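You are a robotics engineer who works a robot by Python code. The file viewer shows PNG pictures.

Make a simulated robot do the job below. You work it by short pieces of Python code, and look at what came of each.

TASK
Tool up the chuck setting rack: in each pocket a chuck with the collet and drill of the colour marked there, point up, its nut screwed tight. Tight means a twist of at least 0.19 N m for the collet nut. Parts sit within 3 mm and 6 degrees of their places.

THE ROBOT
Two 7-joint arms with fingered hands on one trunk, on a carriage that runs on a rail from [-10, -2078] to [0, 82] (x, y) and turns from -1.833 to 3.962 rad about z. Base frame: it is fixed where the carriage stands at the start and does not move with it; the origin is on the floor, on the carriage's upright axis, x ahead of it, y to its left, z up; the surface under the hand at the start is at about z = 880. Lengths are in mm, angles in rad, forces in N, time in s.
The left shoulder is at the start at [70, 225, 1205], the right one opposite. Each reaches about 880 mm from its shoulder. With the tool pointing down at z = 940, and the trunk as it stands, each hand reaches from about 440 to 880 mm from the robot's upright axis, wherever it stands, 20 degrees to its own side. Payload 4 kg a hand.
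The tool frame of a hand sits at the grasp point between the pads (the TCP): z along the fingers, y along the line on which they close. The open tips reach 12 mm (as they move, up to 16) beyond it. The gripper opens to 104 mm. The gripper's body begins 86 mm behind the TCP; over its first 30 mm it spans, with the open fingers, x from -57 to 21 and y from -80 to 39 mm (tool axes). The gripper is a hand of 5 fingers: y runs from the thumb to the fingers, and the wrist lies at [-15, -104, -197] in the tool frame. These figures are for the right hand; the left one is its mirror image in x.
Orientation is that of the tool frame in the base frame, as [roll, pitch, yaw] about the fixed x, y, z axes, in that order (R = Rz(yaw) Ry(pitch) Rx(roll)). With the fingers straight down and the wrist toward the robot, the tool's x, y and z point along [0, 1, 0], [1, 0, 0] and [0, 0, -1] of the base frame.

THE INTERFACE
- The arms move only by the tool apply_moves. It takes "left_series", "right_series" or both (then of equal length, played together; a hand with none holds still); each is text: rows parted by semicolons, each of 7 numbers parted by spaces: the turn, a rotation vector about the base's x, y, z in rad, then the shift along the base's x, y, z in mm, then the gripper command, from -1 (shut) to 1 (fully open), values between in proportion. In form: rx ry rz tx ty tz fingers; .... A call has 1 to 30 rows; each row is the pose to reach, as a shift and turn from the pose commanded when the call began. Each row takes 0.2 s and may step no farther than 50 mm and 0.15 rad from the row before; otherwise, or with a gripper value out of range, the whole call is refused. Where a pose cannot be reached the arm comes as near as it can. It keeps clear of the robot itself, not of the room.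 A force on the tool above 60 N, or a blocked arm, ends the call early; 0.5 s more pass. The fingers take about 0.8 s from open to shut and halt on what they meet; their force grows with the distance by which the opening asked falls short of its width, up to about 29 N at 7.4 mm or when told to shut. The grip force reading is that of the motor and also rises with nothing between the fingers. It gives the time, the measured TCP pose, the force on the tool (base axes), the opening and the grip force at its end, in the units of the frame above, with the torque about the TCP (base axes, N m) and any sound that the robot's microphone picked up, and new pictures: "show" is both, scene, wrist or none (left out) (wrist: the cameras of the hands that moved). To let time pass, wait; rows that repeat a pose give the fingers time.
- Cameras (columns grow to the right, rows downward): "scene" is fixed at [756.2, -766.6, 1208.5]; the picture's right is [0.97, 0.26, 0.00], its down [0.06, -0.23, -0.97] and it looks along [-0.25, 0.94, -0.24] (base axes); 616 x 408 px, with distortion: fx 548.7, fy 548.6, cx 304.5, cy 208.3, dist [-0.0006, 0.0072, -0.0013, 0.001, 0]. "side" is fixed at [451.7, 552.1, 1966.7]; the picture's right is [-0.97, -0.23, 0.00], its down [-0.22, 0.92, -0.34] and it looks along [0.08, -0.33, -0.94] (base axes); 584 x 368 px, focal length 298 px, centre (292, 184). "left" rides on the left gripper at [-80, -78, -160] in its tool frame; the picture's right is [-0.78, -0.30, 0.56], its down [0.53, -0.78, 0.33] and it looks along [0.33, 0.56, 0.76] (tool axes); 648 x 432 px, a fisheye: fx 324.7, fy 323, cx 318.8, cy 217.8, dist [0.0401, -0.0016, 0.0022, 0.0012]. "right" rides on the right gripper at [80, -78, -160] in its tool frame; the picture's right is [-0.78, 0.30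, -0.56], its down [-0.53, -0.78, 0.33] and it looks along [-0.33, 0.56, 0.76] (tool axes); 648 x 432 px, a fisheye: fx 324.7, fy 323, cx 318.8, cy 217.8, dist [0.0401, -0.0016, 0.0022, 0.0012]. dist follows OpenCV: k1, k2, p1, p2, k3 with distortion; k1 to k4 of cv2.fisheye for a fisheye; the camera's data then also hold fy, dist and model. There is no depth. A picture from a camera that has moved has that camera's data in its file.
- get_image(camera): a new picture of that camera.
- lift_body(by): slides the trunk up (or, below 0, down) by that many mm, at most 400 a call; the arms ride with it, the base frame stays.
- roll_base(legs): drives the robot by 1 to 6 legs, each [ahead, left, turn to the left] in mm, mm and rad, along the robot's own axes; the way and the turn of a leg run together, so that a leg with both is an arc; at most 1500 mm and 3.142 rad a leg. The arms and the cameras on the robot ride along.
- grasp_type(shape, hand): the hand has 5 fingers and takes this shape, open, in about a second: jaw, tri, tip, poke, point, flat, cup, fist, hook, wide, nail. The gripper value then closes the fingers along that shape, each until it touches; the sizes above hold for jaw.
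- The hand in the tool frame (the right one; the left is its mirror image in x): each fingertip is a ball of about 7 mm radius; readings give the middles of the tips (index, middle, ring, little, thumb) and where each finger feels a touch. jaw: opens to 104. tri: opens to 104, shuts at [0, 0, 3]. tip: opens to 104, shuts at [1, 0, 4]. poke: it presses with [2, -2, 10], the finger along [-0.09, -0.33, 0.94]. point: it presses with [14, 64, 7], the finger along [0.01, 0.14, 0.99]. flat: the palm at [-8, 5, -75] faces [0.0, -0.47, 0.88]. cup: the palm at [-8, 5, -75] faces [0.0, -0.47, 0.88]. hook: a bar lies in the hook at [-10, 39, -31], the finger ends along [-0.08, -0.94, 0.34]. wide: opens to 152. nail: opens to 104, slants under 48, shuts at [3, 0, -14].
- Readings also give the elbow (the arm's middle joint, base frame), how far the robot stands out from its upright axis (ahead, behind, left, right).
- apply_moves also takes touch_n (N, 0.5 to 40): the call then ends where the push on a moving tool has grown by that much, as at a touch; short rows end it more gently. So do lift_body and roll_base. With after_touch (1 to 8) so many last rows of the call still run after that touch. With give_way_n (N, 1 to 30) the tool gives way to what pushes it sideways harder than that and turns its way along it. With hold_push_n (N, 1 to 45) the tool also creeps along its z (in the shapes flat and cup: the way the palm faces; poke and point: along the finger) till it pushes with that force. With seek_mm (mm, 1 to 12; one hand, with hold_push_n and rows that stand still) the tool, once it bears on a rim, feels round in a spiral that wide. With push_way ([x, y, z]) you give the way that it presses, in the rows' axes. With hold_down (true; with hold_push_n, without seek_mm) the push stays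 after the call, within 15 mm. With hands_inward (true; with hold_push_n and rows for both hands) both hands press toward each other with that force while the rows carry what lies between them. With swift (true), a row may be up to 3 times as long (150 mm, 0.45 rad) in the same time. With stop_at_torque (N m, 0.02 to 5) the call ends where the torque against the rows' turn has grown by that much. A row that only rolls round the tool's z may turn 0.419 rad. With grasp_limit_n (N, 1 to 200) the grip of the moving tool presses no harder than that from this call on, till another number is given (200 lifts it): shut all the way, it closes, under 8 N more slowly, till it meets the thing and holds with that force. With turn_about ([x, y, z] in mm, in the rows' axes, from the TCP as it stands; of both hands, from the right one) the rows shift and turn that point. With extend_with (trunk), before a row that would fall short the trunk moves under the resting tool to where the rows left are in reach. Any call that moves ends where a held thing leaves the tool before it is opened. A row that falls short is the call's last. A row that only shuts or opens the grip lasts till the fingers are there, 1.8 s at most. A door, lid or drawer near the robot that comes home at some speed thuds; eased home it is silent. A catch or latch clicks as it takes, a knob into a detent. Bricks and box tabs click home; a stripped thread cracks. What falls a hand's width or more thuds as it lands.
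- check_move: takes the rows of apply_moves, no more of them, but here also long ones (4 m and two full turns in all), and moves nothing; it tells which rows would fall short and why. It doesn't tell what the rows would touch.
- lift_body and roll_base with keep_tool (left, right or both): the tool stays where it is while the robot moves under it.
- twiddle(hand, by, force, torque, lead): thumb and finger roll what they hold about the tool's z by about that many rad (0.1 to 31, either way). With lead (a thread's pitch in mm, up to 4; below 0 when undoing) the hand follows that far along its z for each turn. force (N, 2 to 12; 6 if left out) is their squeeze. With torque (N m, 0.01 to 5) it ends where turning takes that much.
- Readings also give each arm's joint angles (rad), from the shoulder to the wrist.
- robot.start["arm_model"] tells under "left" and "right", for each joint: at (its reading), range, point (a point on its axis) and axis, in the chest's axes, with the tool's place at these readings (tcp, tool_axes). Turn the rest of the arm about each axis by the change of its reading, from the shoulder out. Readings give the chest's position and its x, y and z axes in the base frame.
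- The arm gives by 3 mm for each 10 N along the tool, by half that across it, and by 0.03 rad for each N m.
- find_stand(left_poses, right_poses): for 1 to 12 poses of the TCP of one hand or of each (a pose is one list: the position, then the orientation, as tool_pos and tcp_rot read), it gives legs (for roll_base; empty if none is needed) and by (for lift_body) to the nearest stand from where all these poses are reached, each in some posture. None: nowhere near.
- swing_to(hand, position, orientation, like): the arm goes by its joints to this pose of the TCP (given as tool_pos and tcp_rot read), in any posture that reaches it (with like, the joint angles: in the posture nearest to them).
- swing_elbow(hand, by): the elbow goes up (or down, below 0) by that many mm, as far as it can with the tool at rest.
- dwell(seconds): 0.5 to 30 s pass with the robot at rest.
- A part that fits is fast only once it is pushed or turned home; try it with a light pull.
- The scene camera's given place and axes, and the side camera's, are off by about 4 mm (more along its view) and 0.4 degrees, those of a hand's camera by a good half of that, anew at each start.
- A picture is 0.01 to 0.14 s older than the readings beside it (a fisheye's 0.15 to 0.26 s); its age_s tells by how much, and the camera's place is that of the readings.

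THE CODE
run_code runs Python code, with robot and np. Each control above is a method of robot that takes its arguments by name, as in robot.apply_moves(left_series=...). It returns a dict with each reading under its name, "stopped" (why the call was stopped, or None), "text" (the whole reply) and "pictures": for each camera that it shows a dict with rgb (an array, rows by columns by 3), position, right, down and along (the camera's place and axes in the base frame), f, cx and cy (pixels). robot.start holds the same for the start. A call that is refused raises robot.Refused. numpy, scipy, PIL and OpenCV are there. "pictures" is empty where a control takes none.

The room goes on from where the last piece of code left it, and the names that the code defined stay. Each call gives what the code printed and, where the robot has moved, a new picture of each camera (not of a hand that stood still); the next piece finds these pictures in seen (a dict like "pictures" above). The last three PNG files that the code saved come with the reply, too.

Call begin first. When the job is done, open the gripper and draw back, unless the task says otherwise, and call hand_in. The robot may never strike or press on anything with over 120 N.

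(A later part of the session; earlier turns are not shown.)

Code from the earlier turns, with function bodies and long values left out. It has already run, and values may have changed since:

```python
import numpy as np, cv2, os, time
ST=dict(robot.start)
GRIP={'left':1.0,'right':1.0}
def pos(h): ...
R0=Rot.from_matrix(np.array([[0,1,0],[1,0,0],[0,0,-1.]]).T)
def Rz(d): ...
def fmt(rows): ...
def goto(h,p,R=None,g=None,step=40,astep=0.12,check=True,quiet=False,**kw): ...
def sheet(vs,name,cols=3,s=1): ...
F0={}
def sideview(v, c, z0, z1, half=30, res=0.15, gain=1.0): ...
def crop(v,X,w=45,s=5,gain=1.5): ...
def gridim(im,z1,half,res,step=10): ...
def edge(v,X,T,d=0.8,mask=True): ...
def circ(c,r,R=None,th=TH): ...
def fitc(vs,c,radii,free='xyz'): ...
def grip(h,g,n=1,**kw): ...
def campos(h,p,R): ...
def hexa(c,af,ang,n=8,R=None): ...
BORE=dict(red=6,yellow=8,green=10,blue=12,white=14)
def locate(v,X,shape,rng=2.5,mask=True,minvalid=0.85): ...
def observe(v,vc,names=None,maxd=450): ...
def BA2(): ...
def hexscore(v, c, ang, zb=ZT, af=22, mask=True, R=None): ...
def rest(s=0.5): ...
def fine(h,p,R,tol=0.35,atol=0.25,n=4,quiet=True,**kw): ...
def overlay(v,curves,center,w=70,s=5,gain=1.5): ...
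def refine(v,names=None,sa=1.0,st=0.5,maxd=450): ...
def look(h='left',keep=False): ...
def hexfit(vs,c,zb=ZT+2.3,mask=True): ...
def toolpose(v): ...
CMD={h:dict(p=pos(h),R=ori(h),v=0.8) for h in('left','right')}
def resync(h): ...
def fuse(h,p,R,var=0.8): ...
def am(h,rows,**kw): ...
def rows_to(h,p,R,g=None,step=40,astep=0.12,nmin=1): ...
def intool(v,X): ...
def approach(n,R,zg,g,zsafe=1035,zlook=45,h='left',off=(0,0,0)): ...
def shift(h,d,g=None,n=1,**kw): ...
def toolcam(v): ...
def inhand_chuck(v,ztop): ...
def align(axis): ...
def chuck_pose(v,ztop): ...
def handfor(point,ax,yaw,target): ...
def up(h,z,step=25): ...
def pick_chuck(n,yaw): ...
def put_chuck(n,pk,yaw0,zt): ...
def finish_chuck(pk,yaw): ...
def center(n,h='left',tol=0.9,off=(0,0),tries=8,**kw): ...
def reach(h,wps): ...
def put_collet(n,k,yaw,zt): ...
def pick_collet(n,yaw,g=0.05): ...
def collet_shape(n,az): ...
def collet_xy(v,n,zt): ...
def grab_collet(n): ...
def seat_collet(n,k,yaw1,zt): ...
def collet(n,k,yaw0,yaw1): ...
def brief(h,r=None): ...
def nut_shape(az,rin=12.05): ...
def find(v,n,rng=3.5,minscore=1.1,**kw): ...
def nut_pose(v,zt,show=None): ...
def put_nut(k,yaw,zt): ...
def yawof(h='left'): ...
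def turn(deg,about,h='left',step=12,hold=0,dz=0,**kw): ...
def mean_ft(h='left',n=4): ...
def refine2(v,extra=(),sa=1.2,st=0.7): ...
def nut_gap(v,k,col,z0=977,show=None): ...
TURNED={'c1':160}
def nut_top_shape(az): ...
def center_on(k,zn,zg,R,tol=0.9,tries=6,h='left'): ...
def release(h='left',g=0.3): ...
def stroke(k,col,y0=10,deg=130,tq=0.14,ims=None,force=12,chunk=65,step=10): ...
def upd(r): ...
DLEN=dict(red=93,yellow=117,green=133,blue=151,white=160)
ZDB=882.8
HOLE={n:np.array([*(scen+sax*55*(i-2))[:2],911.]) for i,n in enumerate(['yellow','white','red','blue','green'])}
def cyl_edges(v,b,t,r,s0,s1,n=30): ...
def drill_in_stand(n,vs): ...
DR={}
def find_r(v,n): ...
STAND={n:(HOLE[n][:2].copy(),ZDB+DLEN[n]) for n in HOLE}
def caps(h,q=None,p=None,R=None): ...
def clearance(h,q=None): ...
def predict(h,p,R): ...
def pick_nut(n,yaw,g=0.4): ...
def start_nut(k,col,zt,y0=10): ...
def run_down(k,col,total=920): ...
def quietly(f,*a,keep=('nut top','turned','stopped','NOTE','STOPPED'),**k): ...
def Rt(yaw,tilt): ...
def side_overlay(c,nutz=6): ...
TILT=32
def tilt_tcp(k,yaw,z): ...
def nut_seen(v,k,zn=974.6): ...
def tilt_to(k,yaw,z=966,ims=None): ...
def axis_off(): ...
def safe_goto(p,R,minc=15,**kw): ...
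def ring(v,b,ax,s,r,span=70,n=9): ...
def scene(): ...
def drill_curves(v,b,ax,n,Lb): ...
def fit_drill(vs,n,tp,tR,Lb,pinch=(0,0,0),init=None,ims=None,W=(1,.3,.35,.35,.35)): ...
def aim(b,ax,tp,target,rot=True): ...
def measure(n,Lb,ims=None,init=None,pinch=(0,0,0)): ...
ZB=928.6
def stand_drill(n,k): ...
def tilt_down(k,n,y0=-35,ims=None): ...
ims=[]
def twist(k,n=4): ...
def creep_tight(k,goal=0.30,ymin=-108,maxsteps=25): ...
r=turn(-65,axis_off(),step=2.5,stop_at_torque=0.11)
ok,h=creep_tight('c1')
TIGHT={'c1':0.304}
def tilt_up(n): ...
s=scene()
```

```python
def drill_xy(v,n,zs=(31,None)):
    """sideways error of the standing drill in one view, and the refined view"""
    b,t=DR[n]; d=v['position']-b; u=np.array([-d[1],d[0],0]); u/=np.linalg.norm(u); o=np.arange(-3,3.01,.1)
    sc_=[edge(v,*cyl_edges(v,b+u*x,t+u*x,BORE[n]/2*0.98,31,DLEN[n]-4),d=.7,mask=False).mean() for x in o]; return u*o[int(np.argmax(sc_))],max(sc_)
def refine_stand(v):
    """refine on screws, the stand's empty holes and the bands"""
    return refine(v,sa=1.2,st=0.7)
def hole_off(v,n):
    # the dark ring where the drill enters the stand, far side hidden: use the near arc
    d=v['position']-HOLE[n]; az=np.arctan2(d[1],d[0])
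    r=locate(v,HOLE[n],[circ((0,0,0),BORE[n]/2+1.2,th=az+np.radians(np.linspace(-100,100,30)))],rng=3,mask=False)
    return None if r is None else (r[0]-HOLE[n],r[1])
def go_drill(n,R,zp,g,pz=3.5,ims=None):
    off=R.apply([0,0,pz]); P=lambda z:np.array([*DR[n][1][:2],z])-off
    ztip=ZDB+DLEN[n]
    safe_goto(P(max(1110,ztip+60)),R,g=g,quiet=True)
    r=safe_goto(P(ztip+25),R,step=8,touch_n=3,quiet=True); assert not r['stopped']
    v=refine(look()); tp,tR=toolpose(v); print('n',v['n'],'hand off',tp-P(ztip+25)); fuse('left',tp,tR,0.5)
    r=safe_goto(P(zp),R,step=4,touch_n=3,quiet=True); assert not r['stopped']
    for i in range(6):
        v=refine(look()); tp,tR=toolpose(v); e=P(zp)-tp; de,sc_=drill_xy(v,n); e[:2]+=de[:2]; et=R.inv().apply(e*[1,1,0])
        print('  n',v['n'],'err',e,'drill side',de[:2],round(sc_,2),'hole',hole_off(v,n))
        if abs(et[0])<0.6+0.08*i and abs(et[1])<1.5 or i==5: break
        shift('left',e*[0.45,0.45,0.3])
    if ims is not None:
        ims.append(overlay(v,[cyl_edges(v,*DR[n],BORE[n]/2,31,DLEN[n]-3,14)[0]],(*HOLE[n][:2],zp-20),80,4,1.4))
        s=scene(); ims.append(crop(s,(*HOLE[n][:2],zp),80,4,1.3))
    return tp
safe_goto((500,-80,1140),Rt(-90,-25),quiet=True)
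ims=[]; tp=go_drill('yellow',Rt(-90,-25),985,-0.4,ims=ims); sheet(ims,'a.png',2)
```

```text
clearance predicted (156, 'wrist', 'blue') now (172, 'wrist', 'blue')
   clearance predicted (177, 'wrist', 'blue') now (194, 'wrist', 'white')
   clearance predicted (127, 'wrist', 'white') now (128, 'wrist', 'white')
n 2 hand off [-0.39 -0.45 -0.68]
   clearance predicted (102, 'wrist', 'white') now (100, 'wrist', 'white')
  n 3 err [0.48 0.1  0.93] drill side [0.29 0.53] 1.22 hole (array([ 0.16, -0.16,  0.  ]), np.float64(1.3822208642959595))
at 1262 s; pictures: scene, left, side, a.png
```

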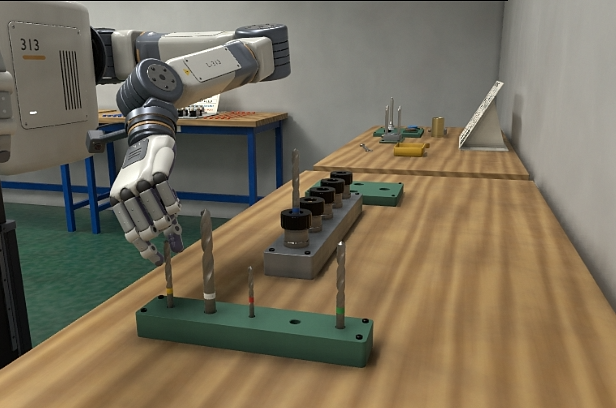

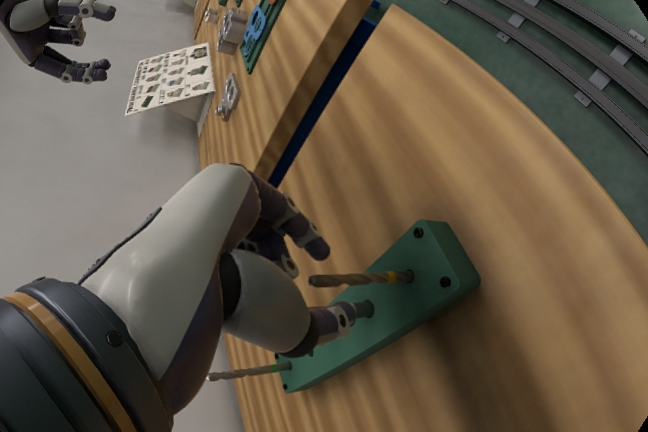

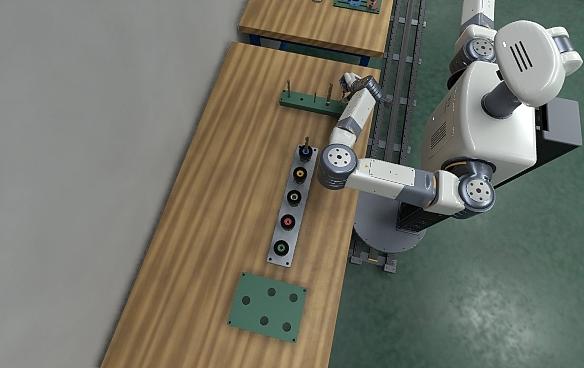

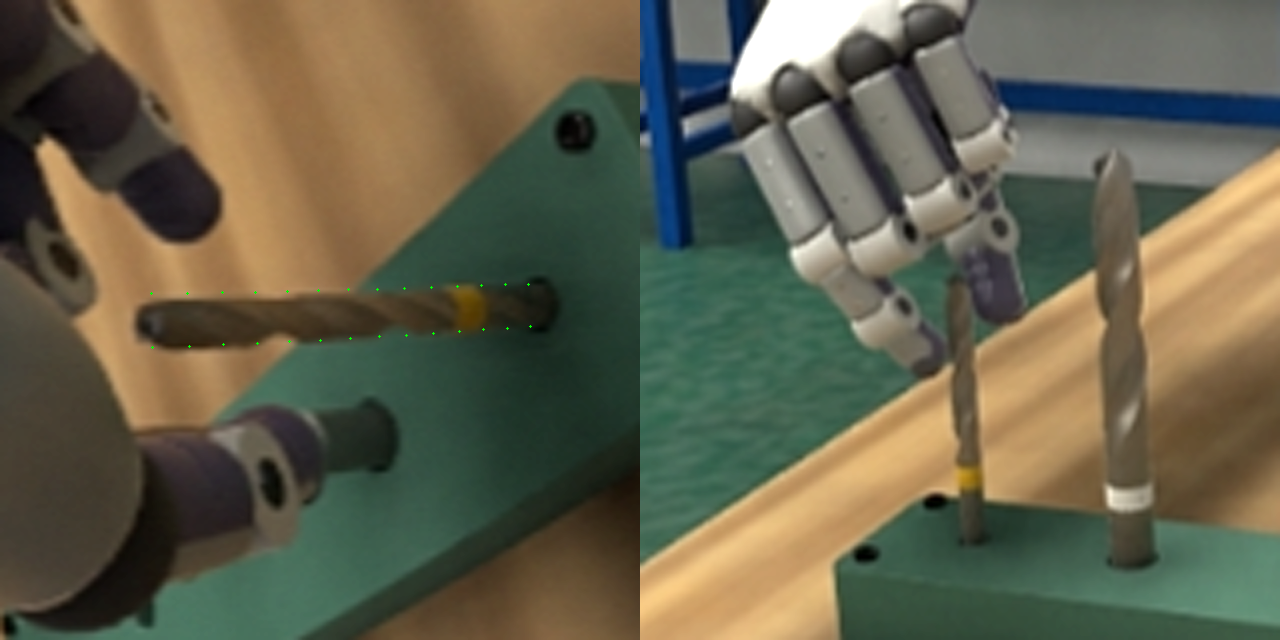

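```python
n='yellow'; R=Rt(-90,-25); Lb=(tp+R.apply([0,0,3.5]))[2]-ZDB; print(Lb)
grip('left',-1,grasp_limit_n=3); r=grip('left',-1,grasp_limit_n=5); brief('left',r); print(ST['left_fingertips'])
v1=look()
r=shift('left',(0,0,14),n=5); brief('left',r)
v2=look(); s=scene()
sheet([crop(u,u['raw']['tp']+[0,0,-30],80,4,1.4) for u in(v1,v2)]+[crop(s,pos('left')+[0,0,-30],80,4,1.3)],'a.png',3)
```

```text
101.27419358939608
t1265 left pos [ 424.2 -190.5  986.5] rot [ 25.    0.1 -90.2] F [ 0.  -0.3 -0.2] T [0.   0.   0.02] w 4.7 gf 4.9 | left_mean force: [-0.02, -0.15, -0.02] | left_touch: [[-1.6, 3.9, 4.3], None, None, None, [-2.1, -4.6, 1.8]]
[[-0.9, 9.1, 4.1], [7.9, -3.5, -55.1], [24.2, -4.6, -63.3], [36.8, -5.7, -67.9], [-1.2, -9.7, 3.6]]
t1267 left pos [ 424.4 -190.6 1000.7] rot [ 24.9   0.  -90.3] F [ 0.1 -0.7 -0.3] T [ 0.01 -0.03 -0.02] w 4.7 gf 5.0 | left_touch: [[-1.7, 3.8, 4.5], None, None, None, [-1.5, -4.0, 2.5]]
at 1267 s; pictures: scene, left, side, a.png
```

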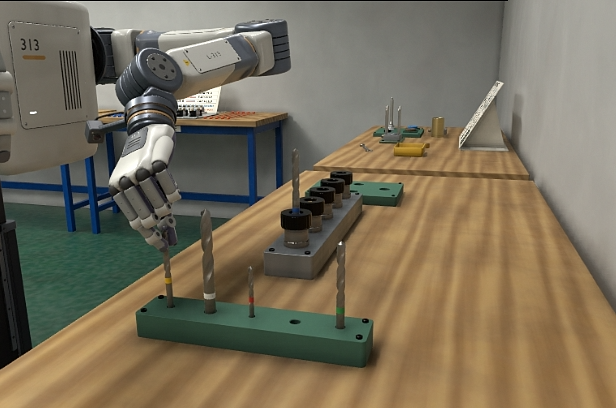

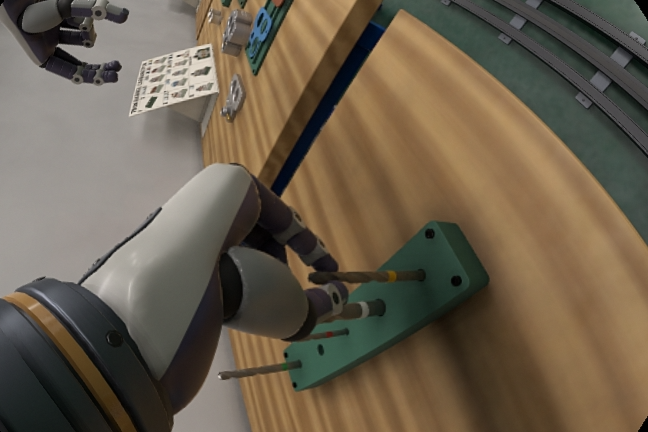

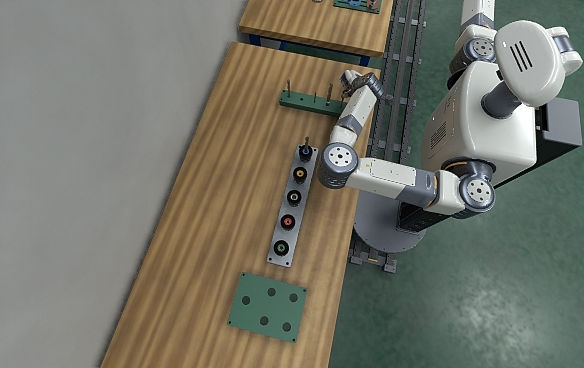

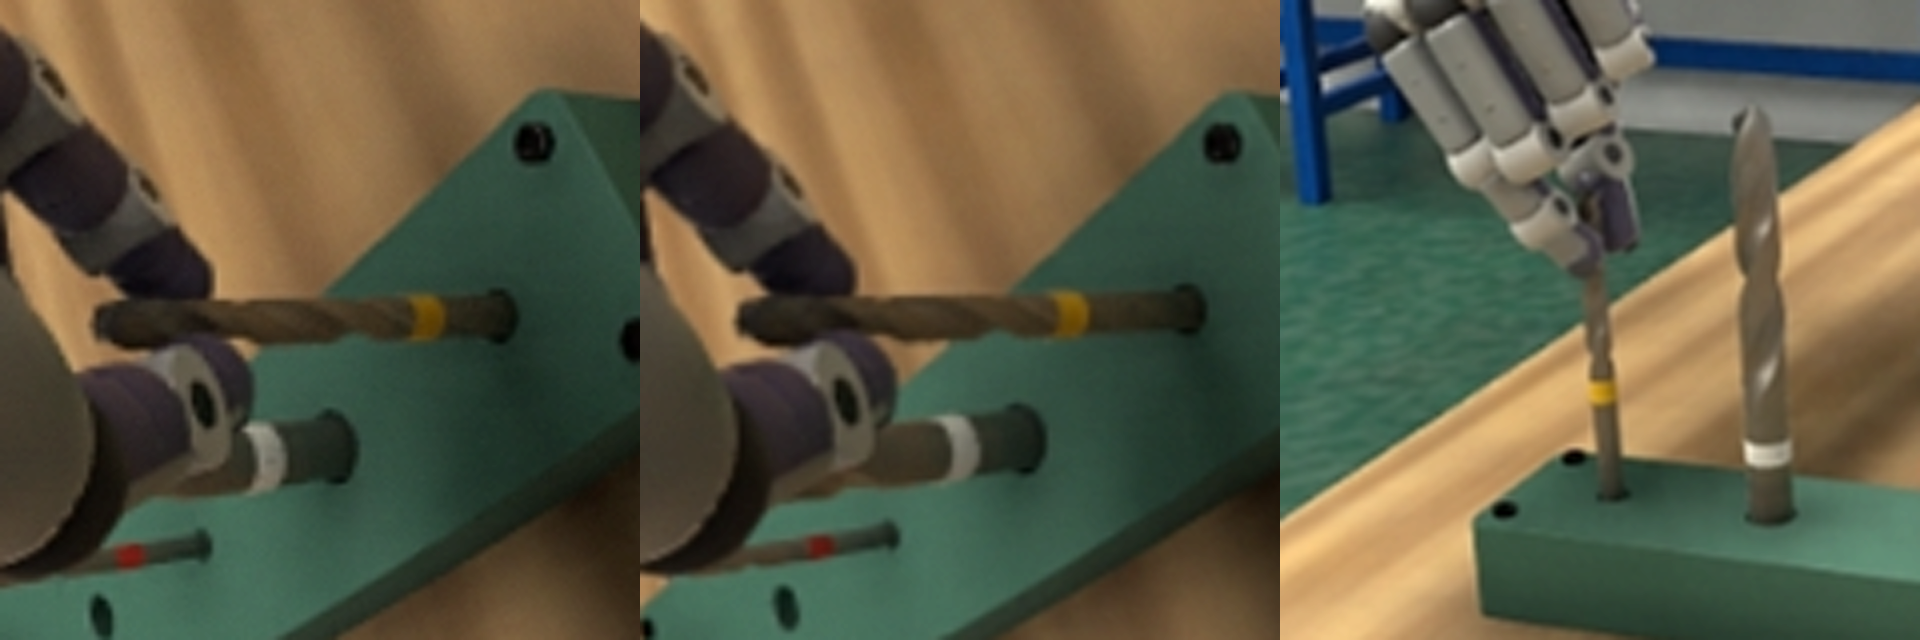

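```python
PIN=np.array([-1.2,0,3.5])
def smooth(h,p,R,step=18,**kw):
    rows=rows_to(h,p,R,step=step*0.72,astep=0.08); n=len(rows)
    if n>30: n=30
    last=np.array(rows[-1]); s=np.arange(1,n+1)/n; s=0.5*s+0.5*(1-np.cos(np.pi*s))/2
    rows=[[*(last[:6]*x),last[6]] for x in s]
    t=robot.check_move(**{h+'_series':fmt(rows)})['text']; assert 'every row is in reach' in t,t
    r=am(h,rows,**kw); brief(h,r); assert not r['stopped']; return r
shift('left',(0,0,22),n=6)
smooth('left',(425,-190,1112),R)
print(predict('left',(430,160,1112),R)); smooth('left',(430,160,1112),R,step=25)
smooth('left',(*(F0['c2'][:2]-[1.5,0]),1112),R); print(clearance('left'))
ims=[]; v,tp,b,ax=measure(n,Lb,ims,pinch=PIN); print(v['n'],'end-bore',b-F0[n]); sheet(ims,'a.png',2)
```

```text
t1270 left pos [ 425.1 -188.3 1111.7] rot [ 25.    0.  -89.9] F [-0.4  0.  -0.3] T [ 0.    0.02 -0.01] w 1.7 gf 5.4 | left_touch: [[-2.1, 3.9, 3.7], None, None, None, [-2.5, -3.7, 2.4]]
(169, 'wrist', 'blue')
t1275 left pos [ 429.8  160.1 1112.2] rot [ 25.    0.  -89.9] F [ 0.2 -0.5 -0.2] T [-0.01  0.01  0.03] w 2.7 gf 4.9 | left_touch: [[-2.2, 4.6, 4.1], None, None, None, [-1.7, -2.8, 3.6]]
t1277 left pos [ 515.8  159.1 1113.1] rot [ 25.4  -0.3 -89.9] F [-0.1  0.1 -0.3] T [-0.01 -0.01 -0.02] w 3.1 gf 5.1 | left_touch: [[-2.3, 4.2, 4.7], None, None, None, [-0.7, -4.0, 2.9]]
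[(190, 'wrist', 'blue'), (238, 'cam', 'blue')]
  drill: end-TCP [   1.1     2.99 -105.72] tilt [-0.96 -2.05] pinch [-1.03 -0.64  0.85] score 7.44
5 end-bore [ 0.38  3.56 38.99]
at 1277 s; pictures: scene, left, side, a.png
```

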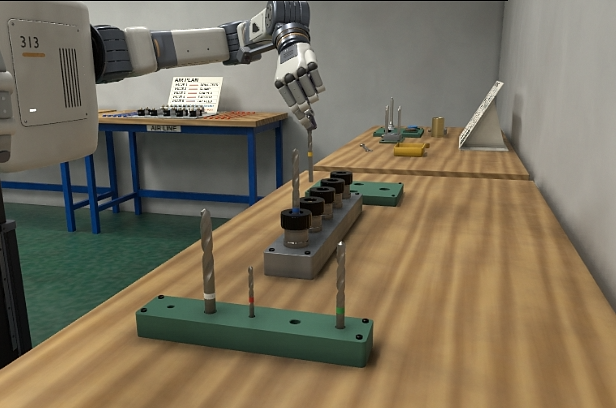

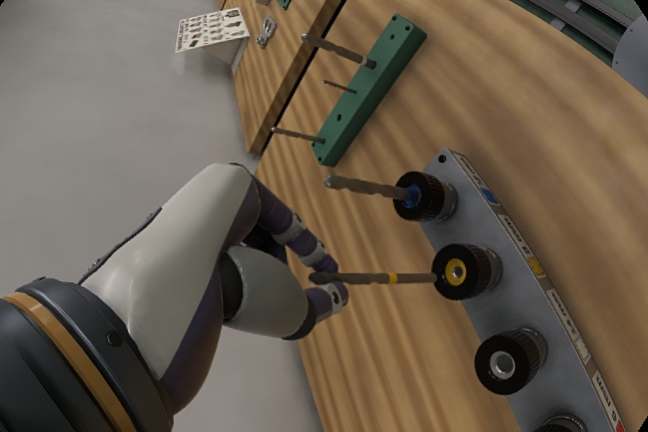

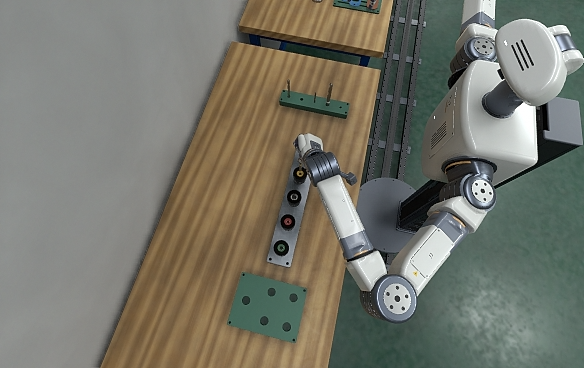

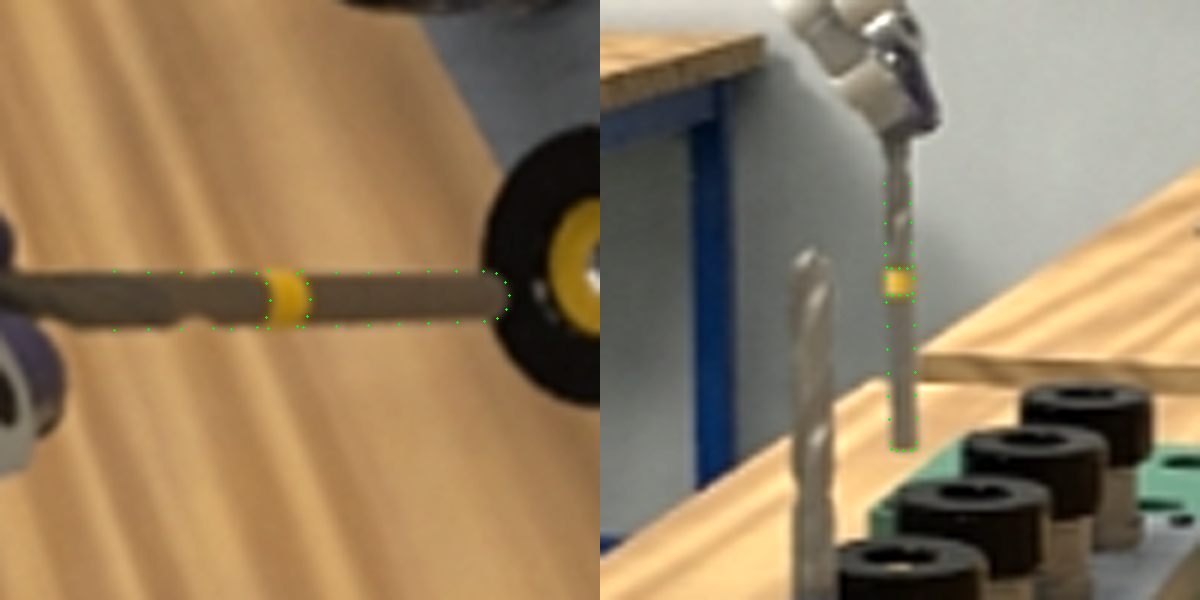

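```python
def feed(n,k,Lb,b,ax,tp,pin,ims):
    for i in range(3):
        p,R=aim(b,ax,tp,F0[n]+[0,0,11],rot=np.degrees(np.hypot(*ax[:2]))>0.8); goto('left',p,R,step=8,check=False,quiet=True)
        v,tp,b,ax=measure(n,Lb,ims if i==0 else None,pinch=pin); ns=nut_seen(v,k,974.6)[0]
        print(v['n'],'end-bore',b-F0[n],'nut off',None if ns is None else ns[0][:2]-F0[k][:2])
        if np.linalg.norm((b-F0[n])[:2])<2.0 and np.degrees(np.hypot(*ax[:2]))<1.5: break
    L=tp[2]-b[2]
    p,R=aim(b,ax,tp,F0[n]+[0,0,-12],rot=False); r=goto('left',p,R,step=2,touch_n=2.5,check=False); print('depth',F0[n][2]-(pos('left')[2]-L))
    if r['stopped']: raise RuntimeError('touch at the mouth')
    v,tp,b,ax=measure(n,Lb,ims,pinch=pin); print('end-bore',b-F0[n])
    if b[2]>F0[n][2]-7 or np.linalg.norm((b-F0[n])[:2])>3: raise RuntimeError('not in the bore')
    r=shift('left',(0,0,-32),n=14,touch_n=2.5); brief('left',r); d=F0[n][2]-(pos('left')[2]-L); print('depth',d)
    return d
ims=[]; d=feed('yellow','c2',Lb,b,ax,tp,PIN,ims); sheet(ims,'a.png',4,0.8)
```

```text
drill: end-TCP [  -0.96    0.81 -105.31] tilt [-0.06 -0.19] pinch [-1.4   0.62  0.36] score 7.26
5 end-bore [ 1.02  1.35 10.65] nut off [ 0.33 -0.16]
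t1282 left pos [ 518.   159.4 1061.3] rot [ 24.1  -2.1 -89.8] F [ 0.   0.8 -0.5] T [0.   0.   0.03] w 3.1 gf 5.1 | left_touch: [[-2.5, 4.4, 4.8], None, None, None, [-1.2, -3.5, 2.2]]
depth 12.748628670395647
  drill: end-TCP [   1.74   -2.96 -104.66] tilt [-1.82  1.99] pinch [-1.81  0.69 -0.19] score 6.66
end-bore [  2.86  -2.47 -12.26]
Traceback (most recent call last):
  File "code76", line 15, in <module>
    ims=[]; d=feed('yellow','c2',Lb,b,ax,tp,PIN,ims); sheet(ims,'a.png',4,0.8)
              ~~~~^^^^^^^^^^^^^^^^^^^^^^^^^^^^^^^^^^
  File "code76", line 12, in feed
    if b[2]>F0[n][2]-7 or np.linalg.norm((b-F0[n])[:2])>3: raise RuntimeError('not in the bore')
                                                           ^^^^^^^^^^^^^^^^^^^^^^^^^^^^^^^^^^^^^
RuntimeError: not in the bore
at 1282 s; pictures: scene, left, side
```

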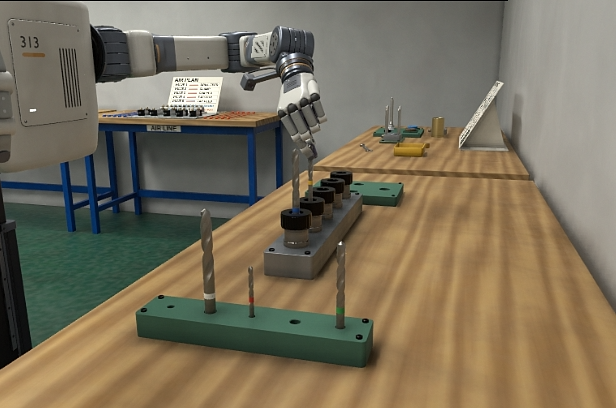

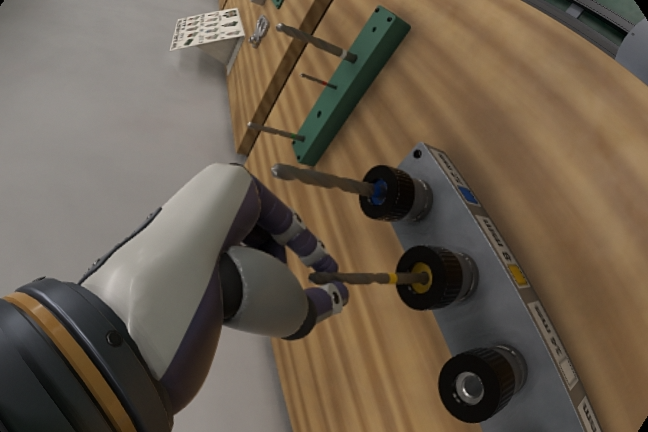

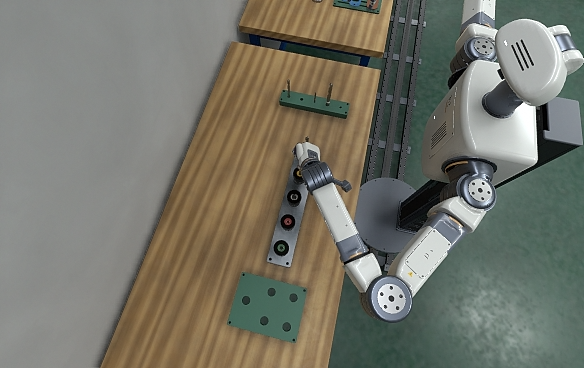

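```python
v=refine(look()); s=scene()
sheet(ims[2:]+[crop(v,F0['yellow']+[0,0,10],40,7.5,1.6)],'a.png',3)
```

```text
at 1283 s; pictures: scene, side, a.png
```

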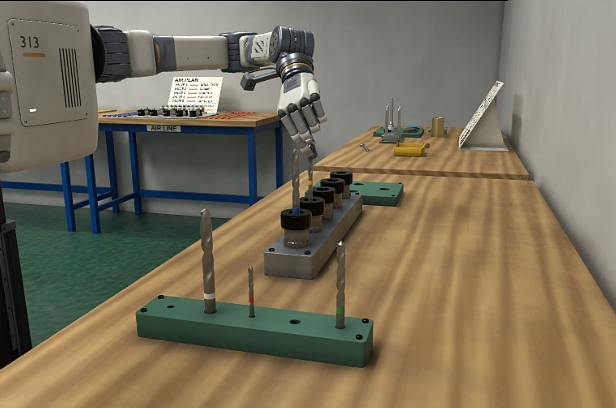

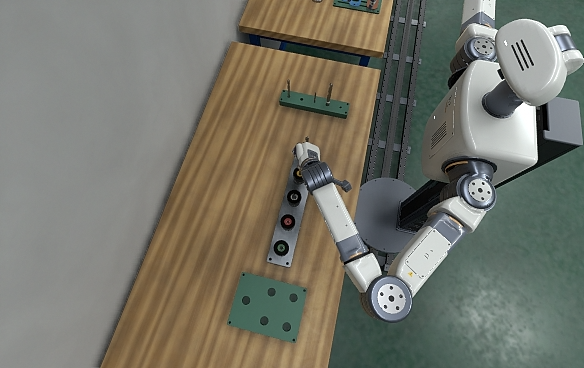

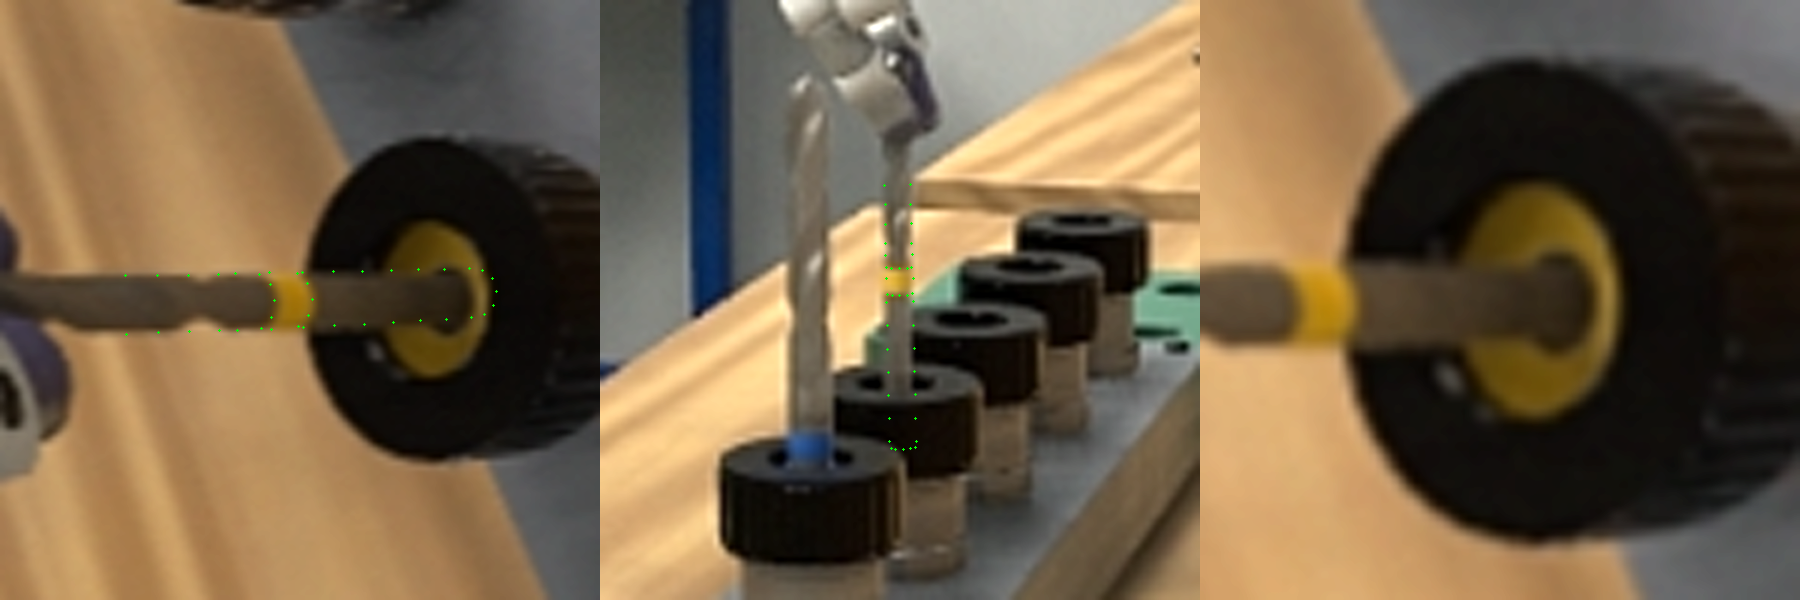

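```python
r=shift('left',(0,0,-32),n=14,touch_n=2.5); brief('left',r); d=F0['yellow'][2]-(pos('left')[2]-105.3); print('depth',d)
assert d>36
release(g=-0.4); stand_drill('yellow','c2')
r=shift('left',(0,0,95),n=14,touch_n=3); brief('left',r)
def band_height(s,n,k):
    b=np.array([*F0[k][:2],ZB]); ss=np.arange(50,64,.25)
    pr=[edge(s,*ring(s,b,np.array([0,0,1.]),x,BORE[n]/2,span=50),d=.7,mask=False).mean() for x in ss]; return float(ss[int(np.argmax(pr))]-55),max(pr)
s=scene(); print(band_height(s,'blue','c1'),band_height(s,'yellow','c2'))
sheet([gridim(sideview(s,F0['c2'],940,1100,half=50,res=.2,gain=1.4),1100,50,.2)],'a.png',1)
```

```text
t1286 left pos [ 516.9  158.5 1031.8] rot [ 24.1  -2.1 -89.8] F [ 0.2 -0.2  0.6] T [0. 0. 0.] w 2.9 gf 5.1 STOPPED: stopped in row 14 (left hand): the force on the tool changed by as much as was asked; the commanded pose now l | left_touch: [[-1.8, 3.3, 4.0], None, None, None, [-1.1, -3.7, 2.7]]
depth 42.23565891312626
t1293 left pos [ 517.1  158.5 1127.6] rot [ 24.1  -2.1 -89.8] F [-1.2 -0.3  0.9] T [ 0.01 -0.02  0.01] w 31.2 gf 0.1
(0.0, np.float32(1.2745743)) (0.25, np.float32(1.3382325))
at 1293 s; pictures: scene, left, side, a.png
```

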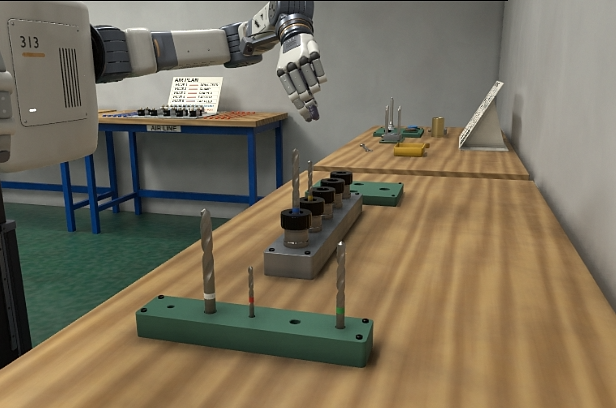

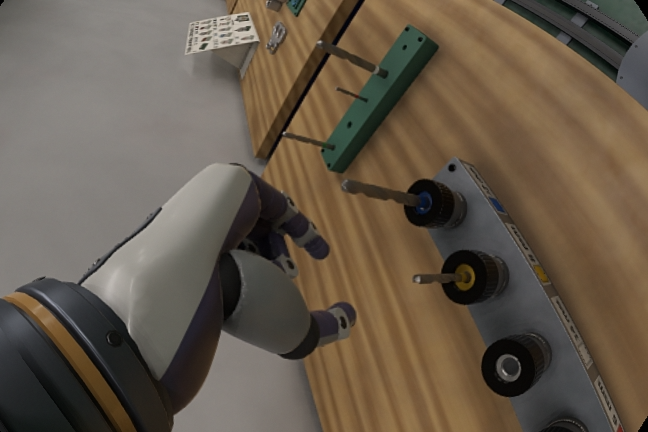

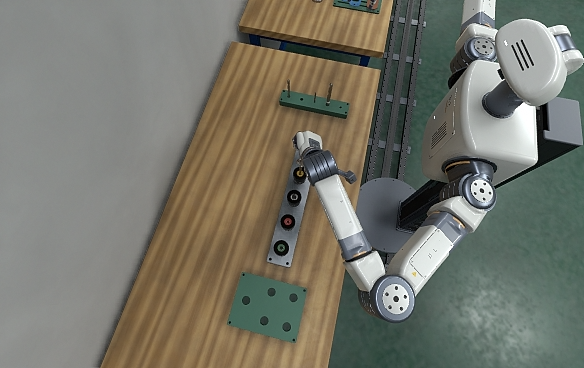

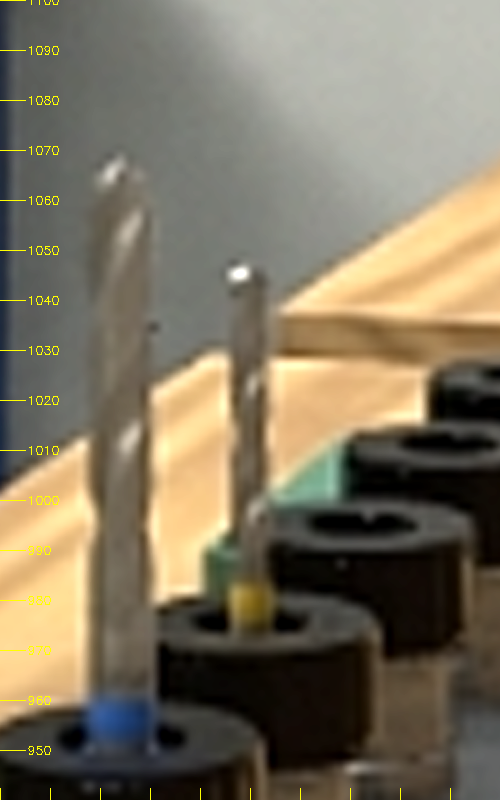

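```python
def tighten(k,n,goal=0.30,y0=-35,y1=-100):
    if ST['left_shape']!='tri': upd(robot.grasp_type(shape='tri',hand='left')); GRIP['left']=1.0; grip('left',0.25)
    tilt_down(k,n,y0); seated=False
    for s_ in range(7):
        grip('left',-1,grasp_limit_n=6); r=grip('left',-1,grasp_limit_n=16); brief('left',r)
        if not 36<ST['left_grip_width']<46 or any(t is not None for t in ST['left_touch'][2:4]): raise RuntimeError('odd grip')
        ya=yawof(); ok=None
        while True:
            if not seated:
                r=turn(y1-yawof(),axis_off(),step=3,stop_at_torque=0.11); brief('left',r); print(clearance('left')[0])
                if not r['stopped']: break
            ok,h=creep_tight(k,goal,ymin=y1-6,maxsteps=35)
            if ok is None:
                seated=False
                if yawof()>y1+5: continue
            elif h and max(x[1] for x in h)>0.12: seated=True
            break
        TURNED[k]+=ya-yawof(); print('turned',round(TURNED[k]))
        if ok: TIGHT[k]=h[-1][1]; return True
        release(g=0.2); goto('left',tilt_tcp(k,y0,966),Rt(y0,TILT),astep=0.1,quiet=True); tilt_to(k,y0)
    return False
safe_goto((517,170,1135),Rt(-60,10),quiet=True)
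print(tighten('c2','yellow'))
```

```text
clearance predicted (190, 'wrist', 'yellow') now (202, 'wrist', 'yellow')
   clearance predicted (189, 'wrist', 'yellow') now (191, 'wrist', 'yellow')
t1306 left pos [518.6 162.2 966.4] rot [-31.9   0.1 -34.8] F [-0.7  0.   0.6] T [-0.02 -0.04  0.03] w 65.3 gf 0.0
   clearance predicted (75, 'wrist', 'yellow') now (73, 'wrist', 'yellow')
  off [-1.22 -1.45] 1.68  off [-1.15 -1.47] 1.66  off [ 2.49 -1.28] 1.55  off [-0.13  2.73] 1.62  off [-2.07 -0.4 ] 1.74
t1312 left pos [520.  161.3 965.5] rot [-31.9   0.1 -34.8] F [-0.4 -0.7 -0.4] T [ 0.   -0.09 -0.01] w 40.6 gf 15.7 | left_mean force: [0.34, -0.58, -0.29] | left_touch: [[-7.0, 22.4, 3.7], [8.9, 22.5, 3.8], None, None, [-0.3, -26.2, 2.7]]
t1318 left pos [519.4 157.9 965.5] rot [-32.   -0.  -99.9] F [-1.9 -4.  -0.7] T [-0.01  0.    0.07] w 40.9 gf 15.4 | left_touch: [[-8.1, 22.3, 2.8], [7.7, 23.2, 4.8], None, None, [0.6, -25.2, 2.8]]
(74, 'wrist', 'yellow')
turned 1044
  off [0.69 0.71] 1.7
t1327 left pos [518.7 159.8 966.4] rot [-31.6   0.2 -34.7] F [ 1.3 -0.3 -0.4] T [0.03 0.01 0.03] w 40.7 gf 15.5 | left_mean force: [0.79, -0.72, -0.1] | left_touch: [[-8.4, 23.1, 3.0], [8.1, 22.8, 4.0], None, None, [-0.2, -24.8, 3.0]]
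t1329 left pos [518.1 158.7 964.6] rot [-31.7  -0.  -58.1] F [ 1.6 -2.4 -0.4] T [-0.02 -0.01  0.02] w 40.4 gf 15.8 STOPPED: stopped in row 9 (left hand): the torque grew by the amount asked; the commanded pose is now the measured one | left_touch: [[-7.3, 23.1, 3.1], [7.4, 21.5, 3.7], None, None, [-0.2, -26.5, 1.6]]
(72, 'wrist', 'yellow')
   yaw -59.6 twist 0.143 F [-0.26 -0.82  0.09] 
   yaw -60.9 twist 0.171 F [-0.08 -1.09  0.16] 
   yaw -62.4 twist 0.189 F [ 0.02 -1.14  0.06] 
   yaw -64.0 twist 0.208 F [ 0.02 -1.33 -0.03] 
   yaw -64.9 twist 0.202 F [ 0.32 -2.95  0.15] 
   yaw -65.8 twist 0.230 F [-1.1  -2.47 -0.06] 
   yaw -66.6 twist 0.251 F [-2.17 -1.88  0.07] 
   yaw -67.9 twist 0.246 F [-1.35 -2.73  0.12] 
   yaw -68.7 twist 0.267 F [-1.87 -2.76  0.07] 
   yaw -69.8 twist 0.269 F [-1.58 -3.19 -0.19] 
   yaw -70.7 twist 0.256 F [-2.46 -1.74  0.16] 
   yaw -71.7 twist 0.293 F [-2.06 -1.67  0.04] 
   yaw -72.7 twist 0.280 F [-1.99 -2.94  0.14] 
   yaw -73.7 twist 0.317 F [-2.83 -2.09  0.25] 
turned 1083
True
at 1365 s; pictures: scene, left, side
```

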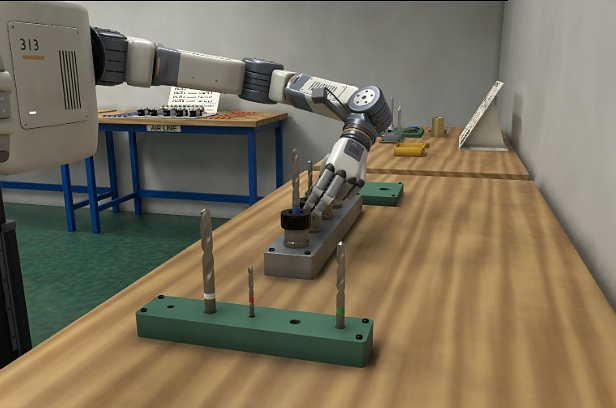

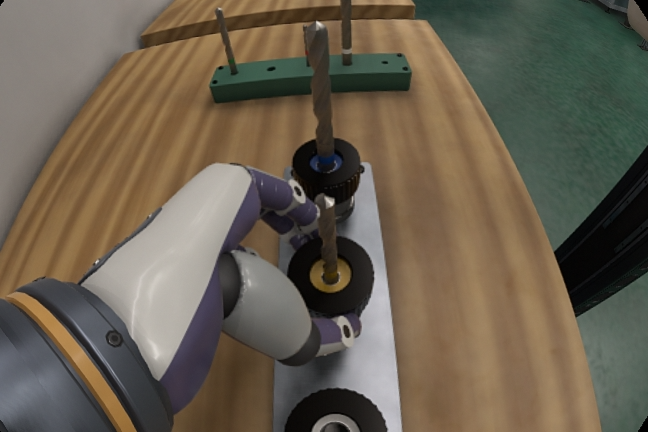

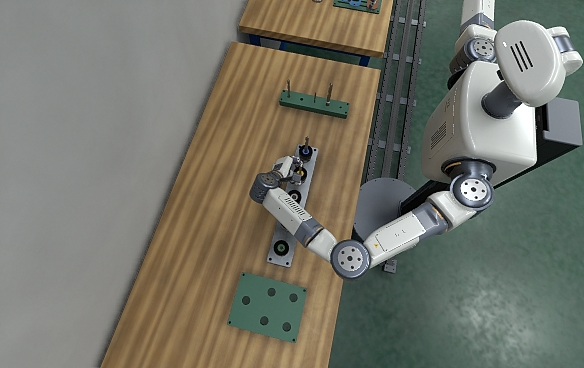

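```python
tilt_up('yellow')
R=Rz(-88)*R0
safe_goto((517,160,1150),Rz(-80)*R0,quiet=True); safe_goto((480,-100,1150),R,g=-0.2,quiet=True)
ims=[]; tp=go_drill('white',R,1003,-0.2,ims=ims); sheet(ims,'a.png',2); brief('left')
```

```text
t1373 left pos [ 519.5  160.7 1120.8] rot [-32.1   0.1 -74.3] F [ 0.1 -0.4 -0.2] T [ 0.   -0.01  0.01] w 65.7 gf 0.0
   clearance predicted (182, 'wrist', 'yellow') now (215, 'wrist', 'yellow')
   clearance predicted (167, 'wrist', 'blue') now (186, 'wrist', 'blue')
   clearance predicted (171, 'fore', 'blue') now (173, 'fore', 'blue')
   clearance predicted (139, 'wrist', 'white') now (139, 'wrist', 'white')
n 3 hand off [1.4  0.15 1.35]
   clearance predicted (82, 'wrist', 'white') now (82, 'wrist', 'white')
  n 4 err [ 0.29  0.32 -0.78] drill side [0.48 0.51] 1.09 hole (array([ 0.25, -0.15,  0.  ]), np.float64(1.6983758211135864))
t1385 left pos [ 480.3 -190.3 1007.3] rot [ -0.3  -0.  -88. ] F [0.  0.2 0.2] T [-0.02  0.05 -0.01] w 42.2 gf 0.0
at 1385 s; pictures: scene, left, side, a.png
```

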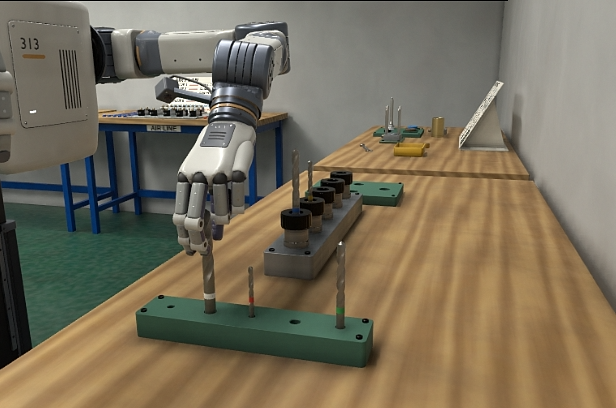

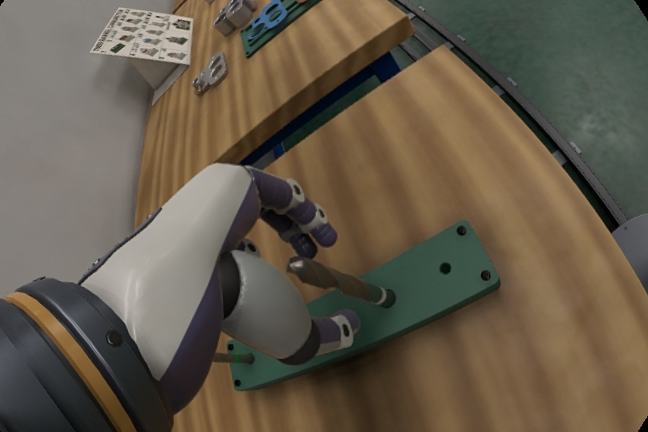

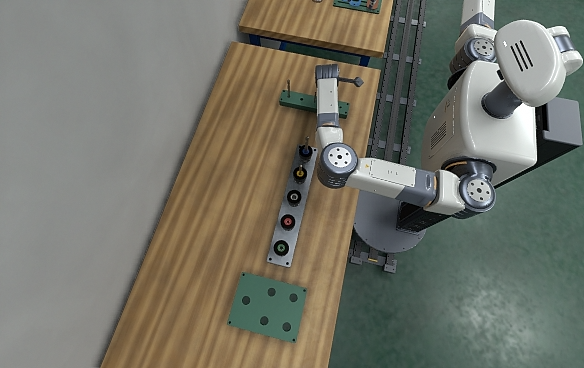

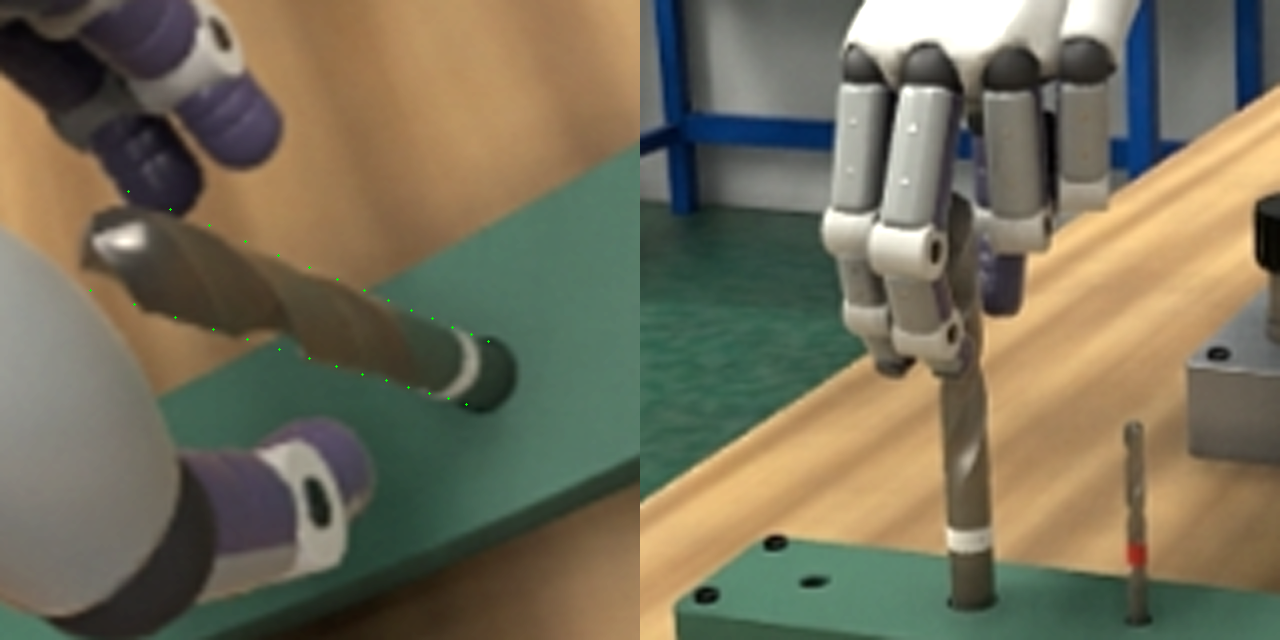

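```python
n='white'; PIN=np.array([0,0,3.5]); Lb=(tp+R.apply(PIN))[2]-ZDB; print(Lb)
grip('left',-1,grasp_limit_n=4); r=grip('left',-1,grasp_limit_n=9); brief('left',r); print(ST['left_fingertips'])
assert ST['left_touch'][0] is not None and ST['left_touch'][4] is not None
r=shift('left',(0,0,15),n=5); brief('left',r)
r=shift('left',(0,0,25),n=7); brief('left',r)
smooth('left',(480,-190,1135),R)
smooth('left',(425,-60,1135),Rz(-80)*R0); smooth('left',(425,250,1135),Rz(-60)*R0,step=25)
smooth('left',(*F0['c3'][:2],1133),Rz(-60)*R0); print(clearance('left'))
ims=[]; v,tp,b,ax=measure(n,Lb,ims,pinch=PIN); print(v['n'],'end-bore',b-F0[n]); sheet(ims,'a.png',2)
```

```text
120.98404084405695
t1388 left pos [ 480.3 -190.2 1007.3] rot [ -0.3  -0.  -88. ] F [ 0.5  0.  -0.4] T [0.02 0.   0.  ] w 6.4 gf 7.2 | left_mean force: [0.14, 0.02, 0.24] | left_touch: [[-5.8, 6.0, 3.0], [4.0, 4.3, 3.3], None, None, [-1.3, -5.8, 2.3]]
[[-8.7, 9.7, 3.2], [7.8, 8.4, 3.0], [25.1, -5.9, -62.1], [36.4, -8.2, -68.3], [0.1, -12.4, 3.0]]
t1389 left pos [ 481.4 -189.8 1021.5] rot [ -0.3   0.  -87.9] F [ 0.1 -0.3 -1.7] T [-0.03 -0.02  0.  ] w 6.2 gf 9.1 | left_touch: [[-7.5, 5.5, 4.0], [3.7, 5.0, 2.6], None, None, [-2.2, -6.1, 2.7]]
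t1391 left pos [ 481.3 -190.6 1046.4] rot [ -0.3  -0.1 -87.8] F [ 0.7 -0.3 -1.2] T [-0.03  0.   -0.03] w 5.3 gf 9.1 | left_touch: [[-6.3, 7.0, 3.9], [5.4, 4.0, 3.1], None, None, [-1.8, -6.3, 3.3]]
t1393 left pos [ 480.4 -190.5 1135.3] rot [  0.2   0.1 -87.9] F [-0.1  0.2 -1.4] T [0.01 0.01 0.02] w 6.8 gf 8.8 | left_touch: [[-5.7, 5.9, 4.1], [5.6, 5.7, 2.6], None, None, [0.6, -6.1, 3.5]]
t1396 left pos [ 425.2  -60.2 1135.7] rot [ -0.1   0.1 -80.3] F [ 0.5  0.3 -1.7] T [ 0.   -0.01  0.01] w 6.1 gf 9.5 | left_touch: [[-5.7, 6.0, 3.5], [5.1, 3.8, 3.0], None, None, [-1.3, -6.1, 3.7]]
t1400 left pos [ 424.9  250.1 1135.1] rot [  0.2   0.  -60. ] F [ 0.2  0.4 -2.4] T [-0.01  0.    0.  ] w 5.7 gf 8.9 | left_touch: [[-5.9, 7.2, 4.1], [4.6, 4.4, 2.7], None, None, [-0.9, -6.2, 3.2]]
t1402 left pos [ 517.6  250.  1132.5] rot [  0.2   0.1 -60.1] F [-0.3  0.1 -1.4] T [ 0.    0.03 -0.01] w 4.9 gf 9.0 | left_touch: [[-5.9, 5.4, 3.9], [3.5, 3.7, 4.3], None, None, [-1.2, -5.6, 3.6]]
[(235, 'wrist', 'yellow'), (270, 'wrist', 'blue')]
  drill: end-TCP [  -2.73    4.28 -124.07] tilt [ 1.09 -2.72] pinch [-0.44 -1.47 -0.26] score 8.38
5 end-bore [-2.62  4.93 39.25]
at 1402 s; pictures: scene, left, side, a.png
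```

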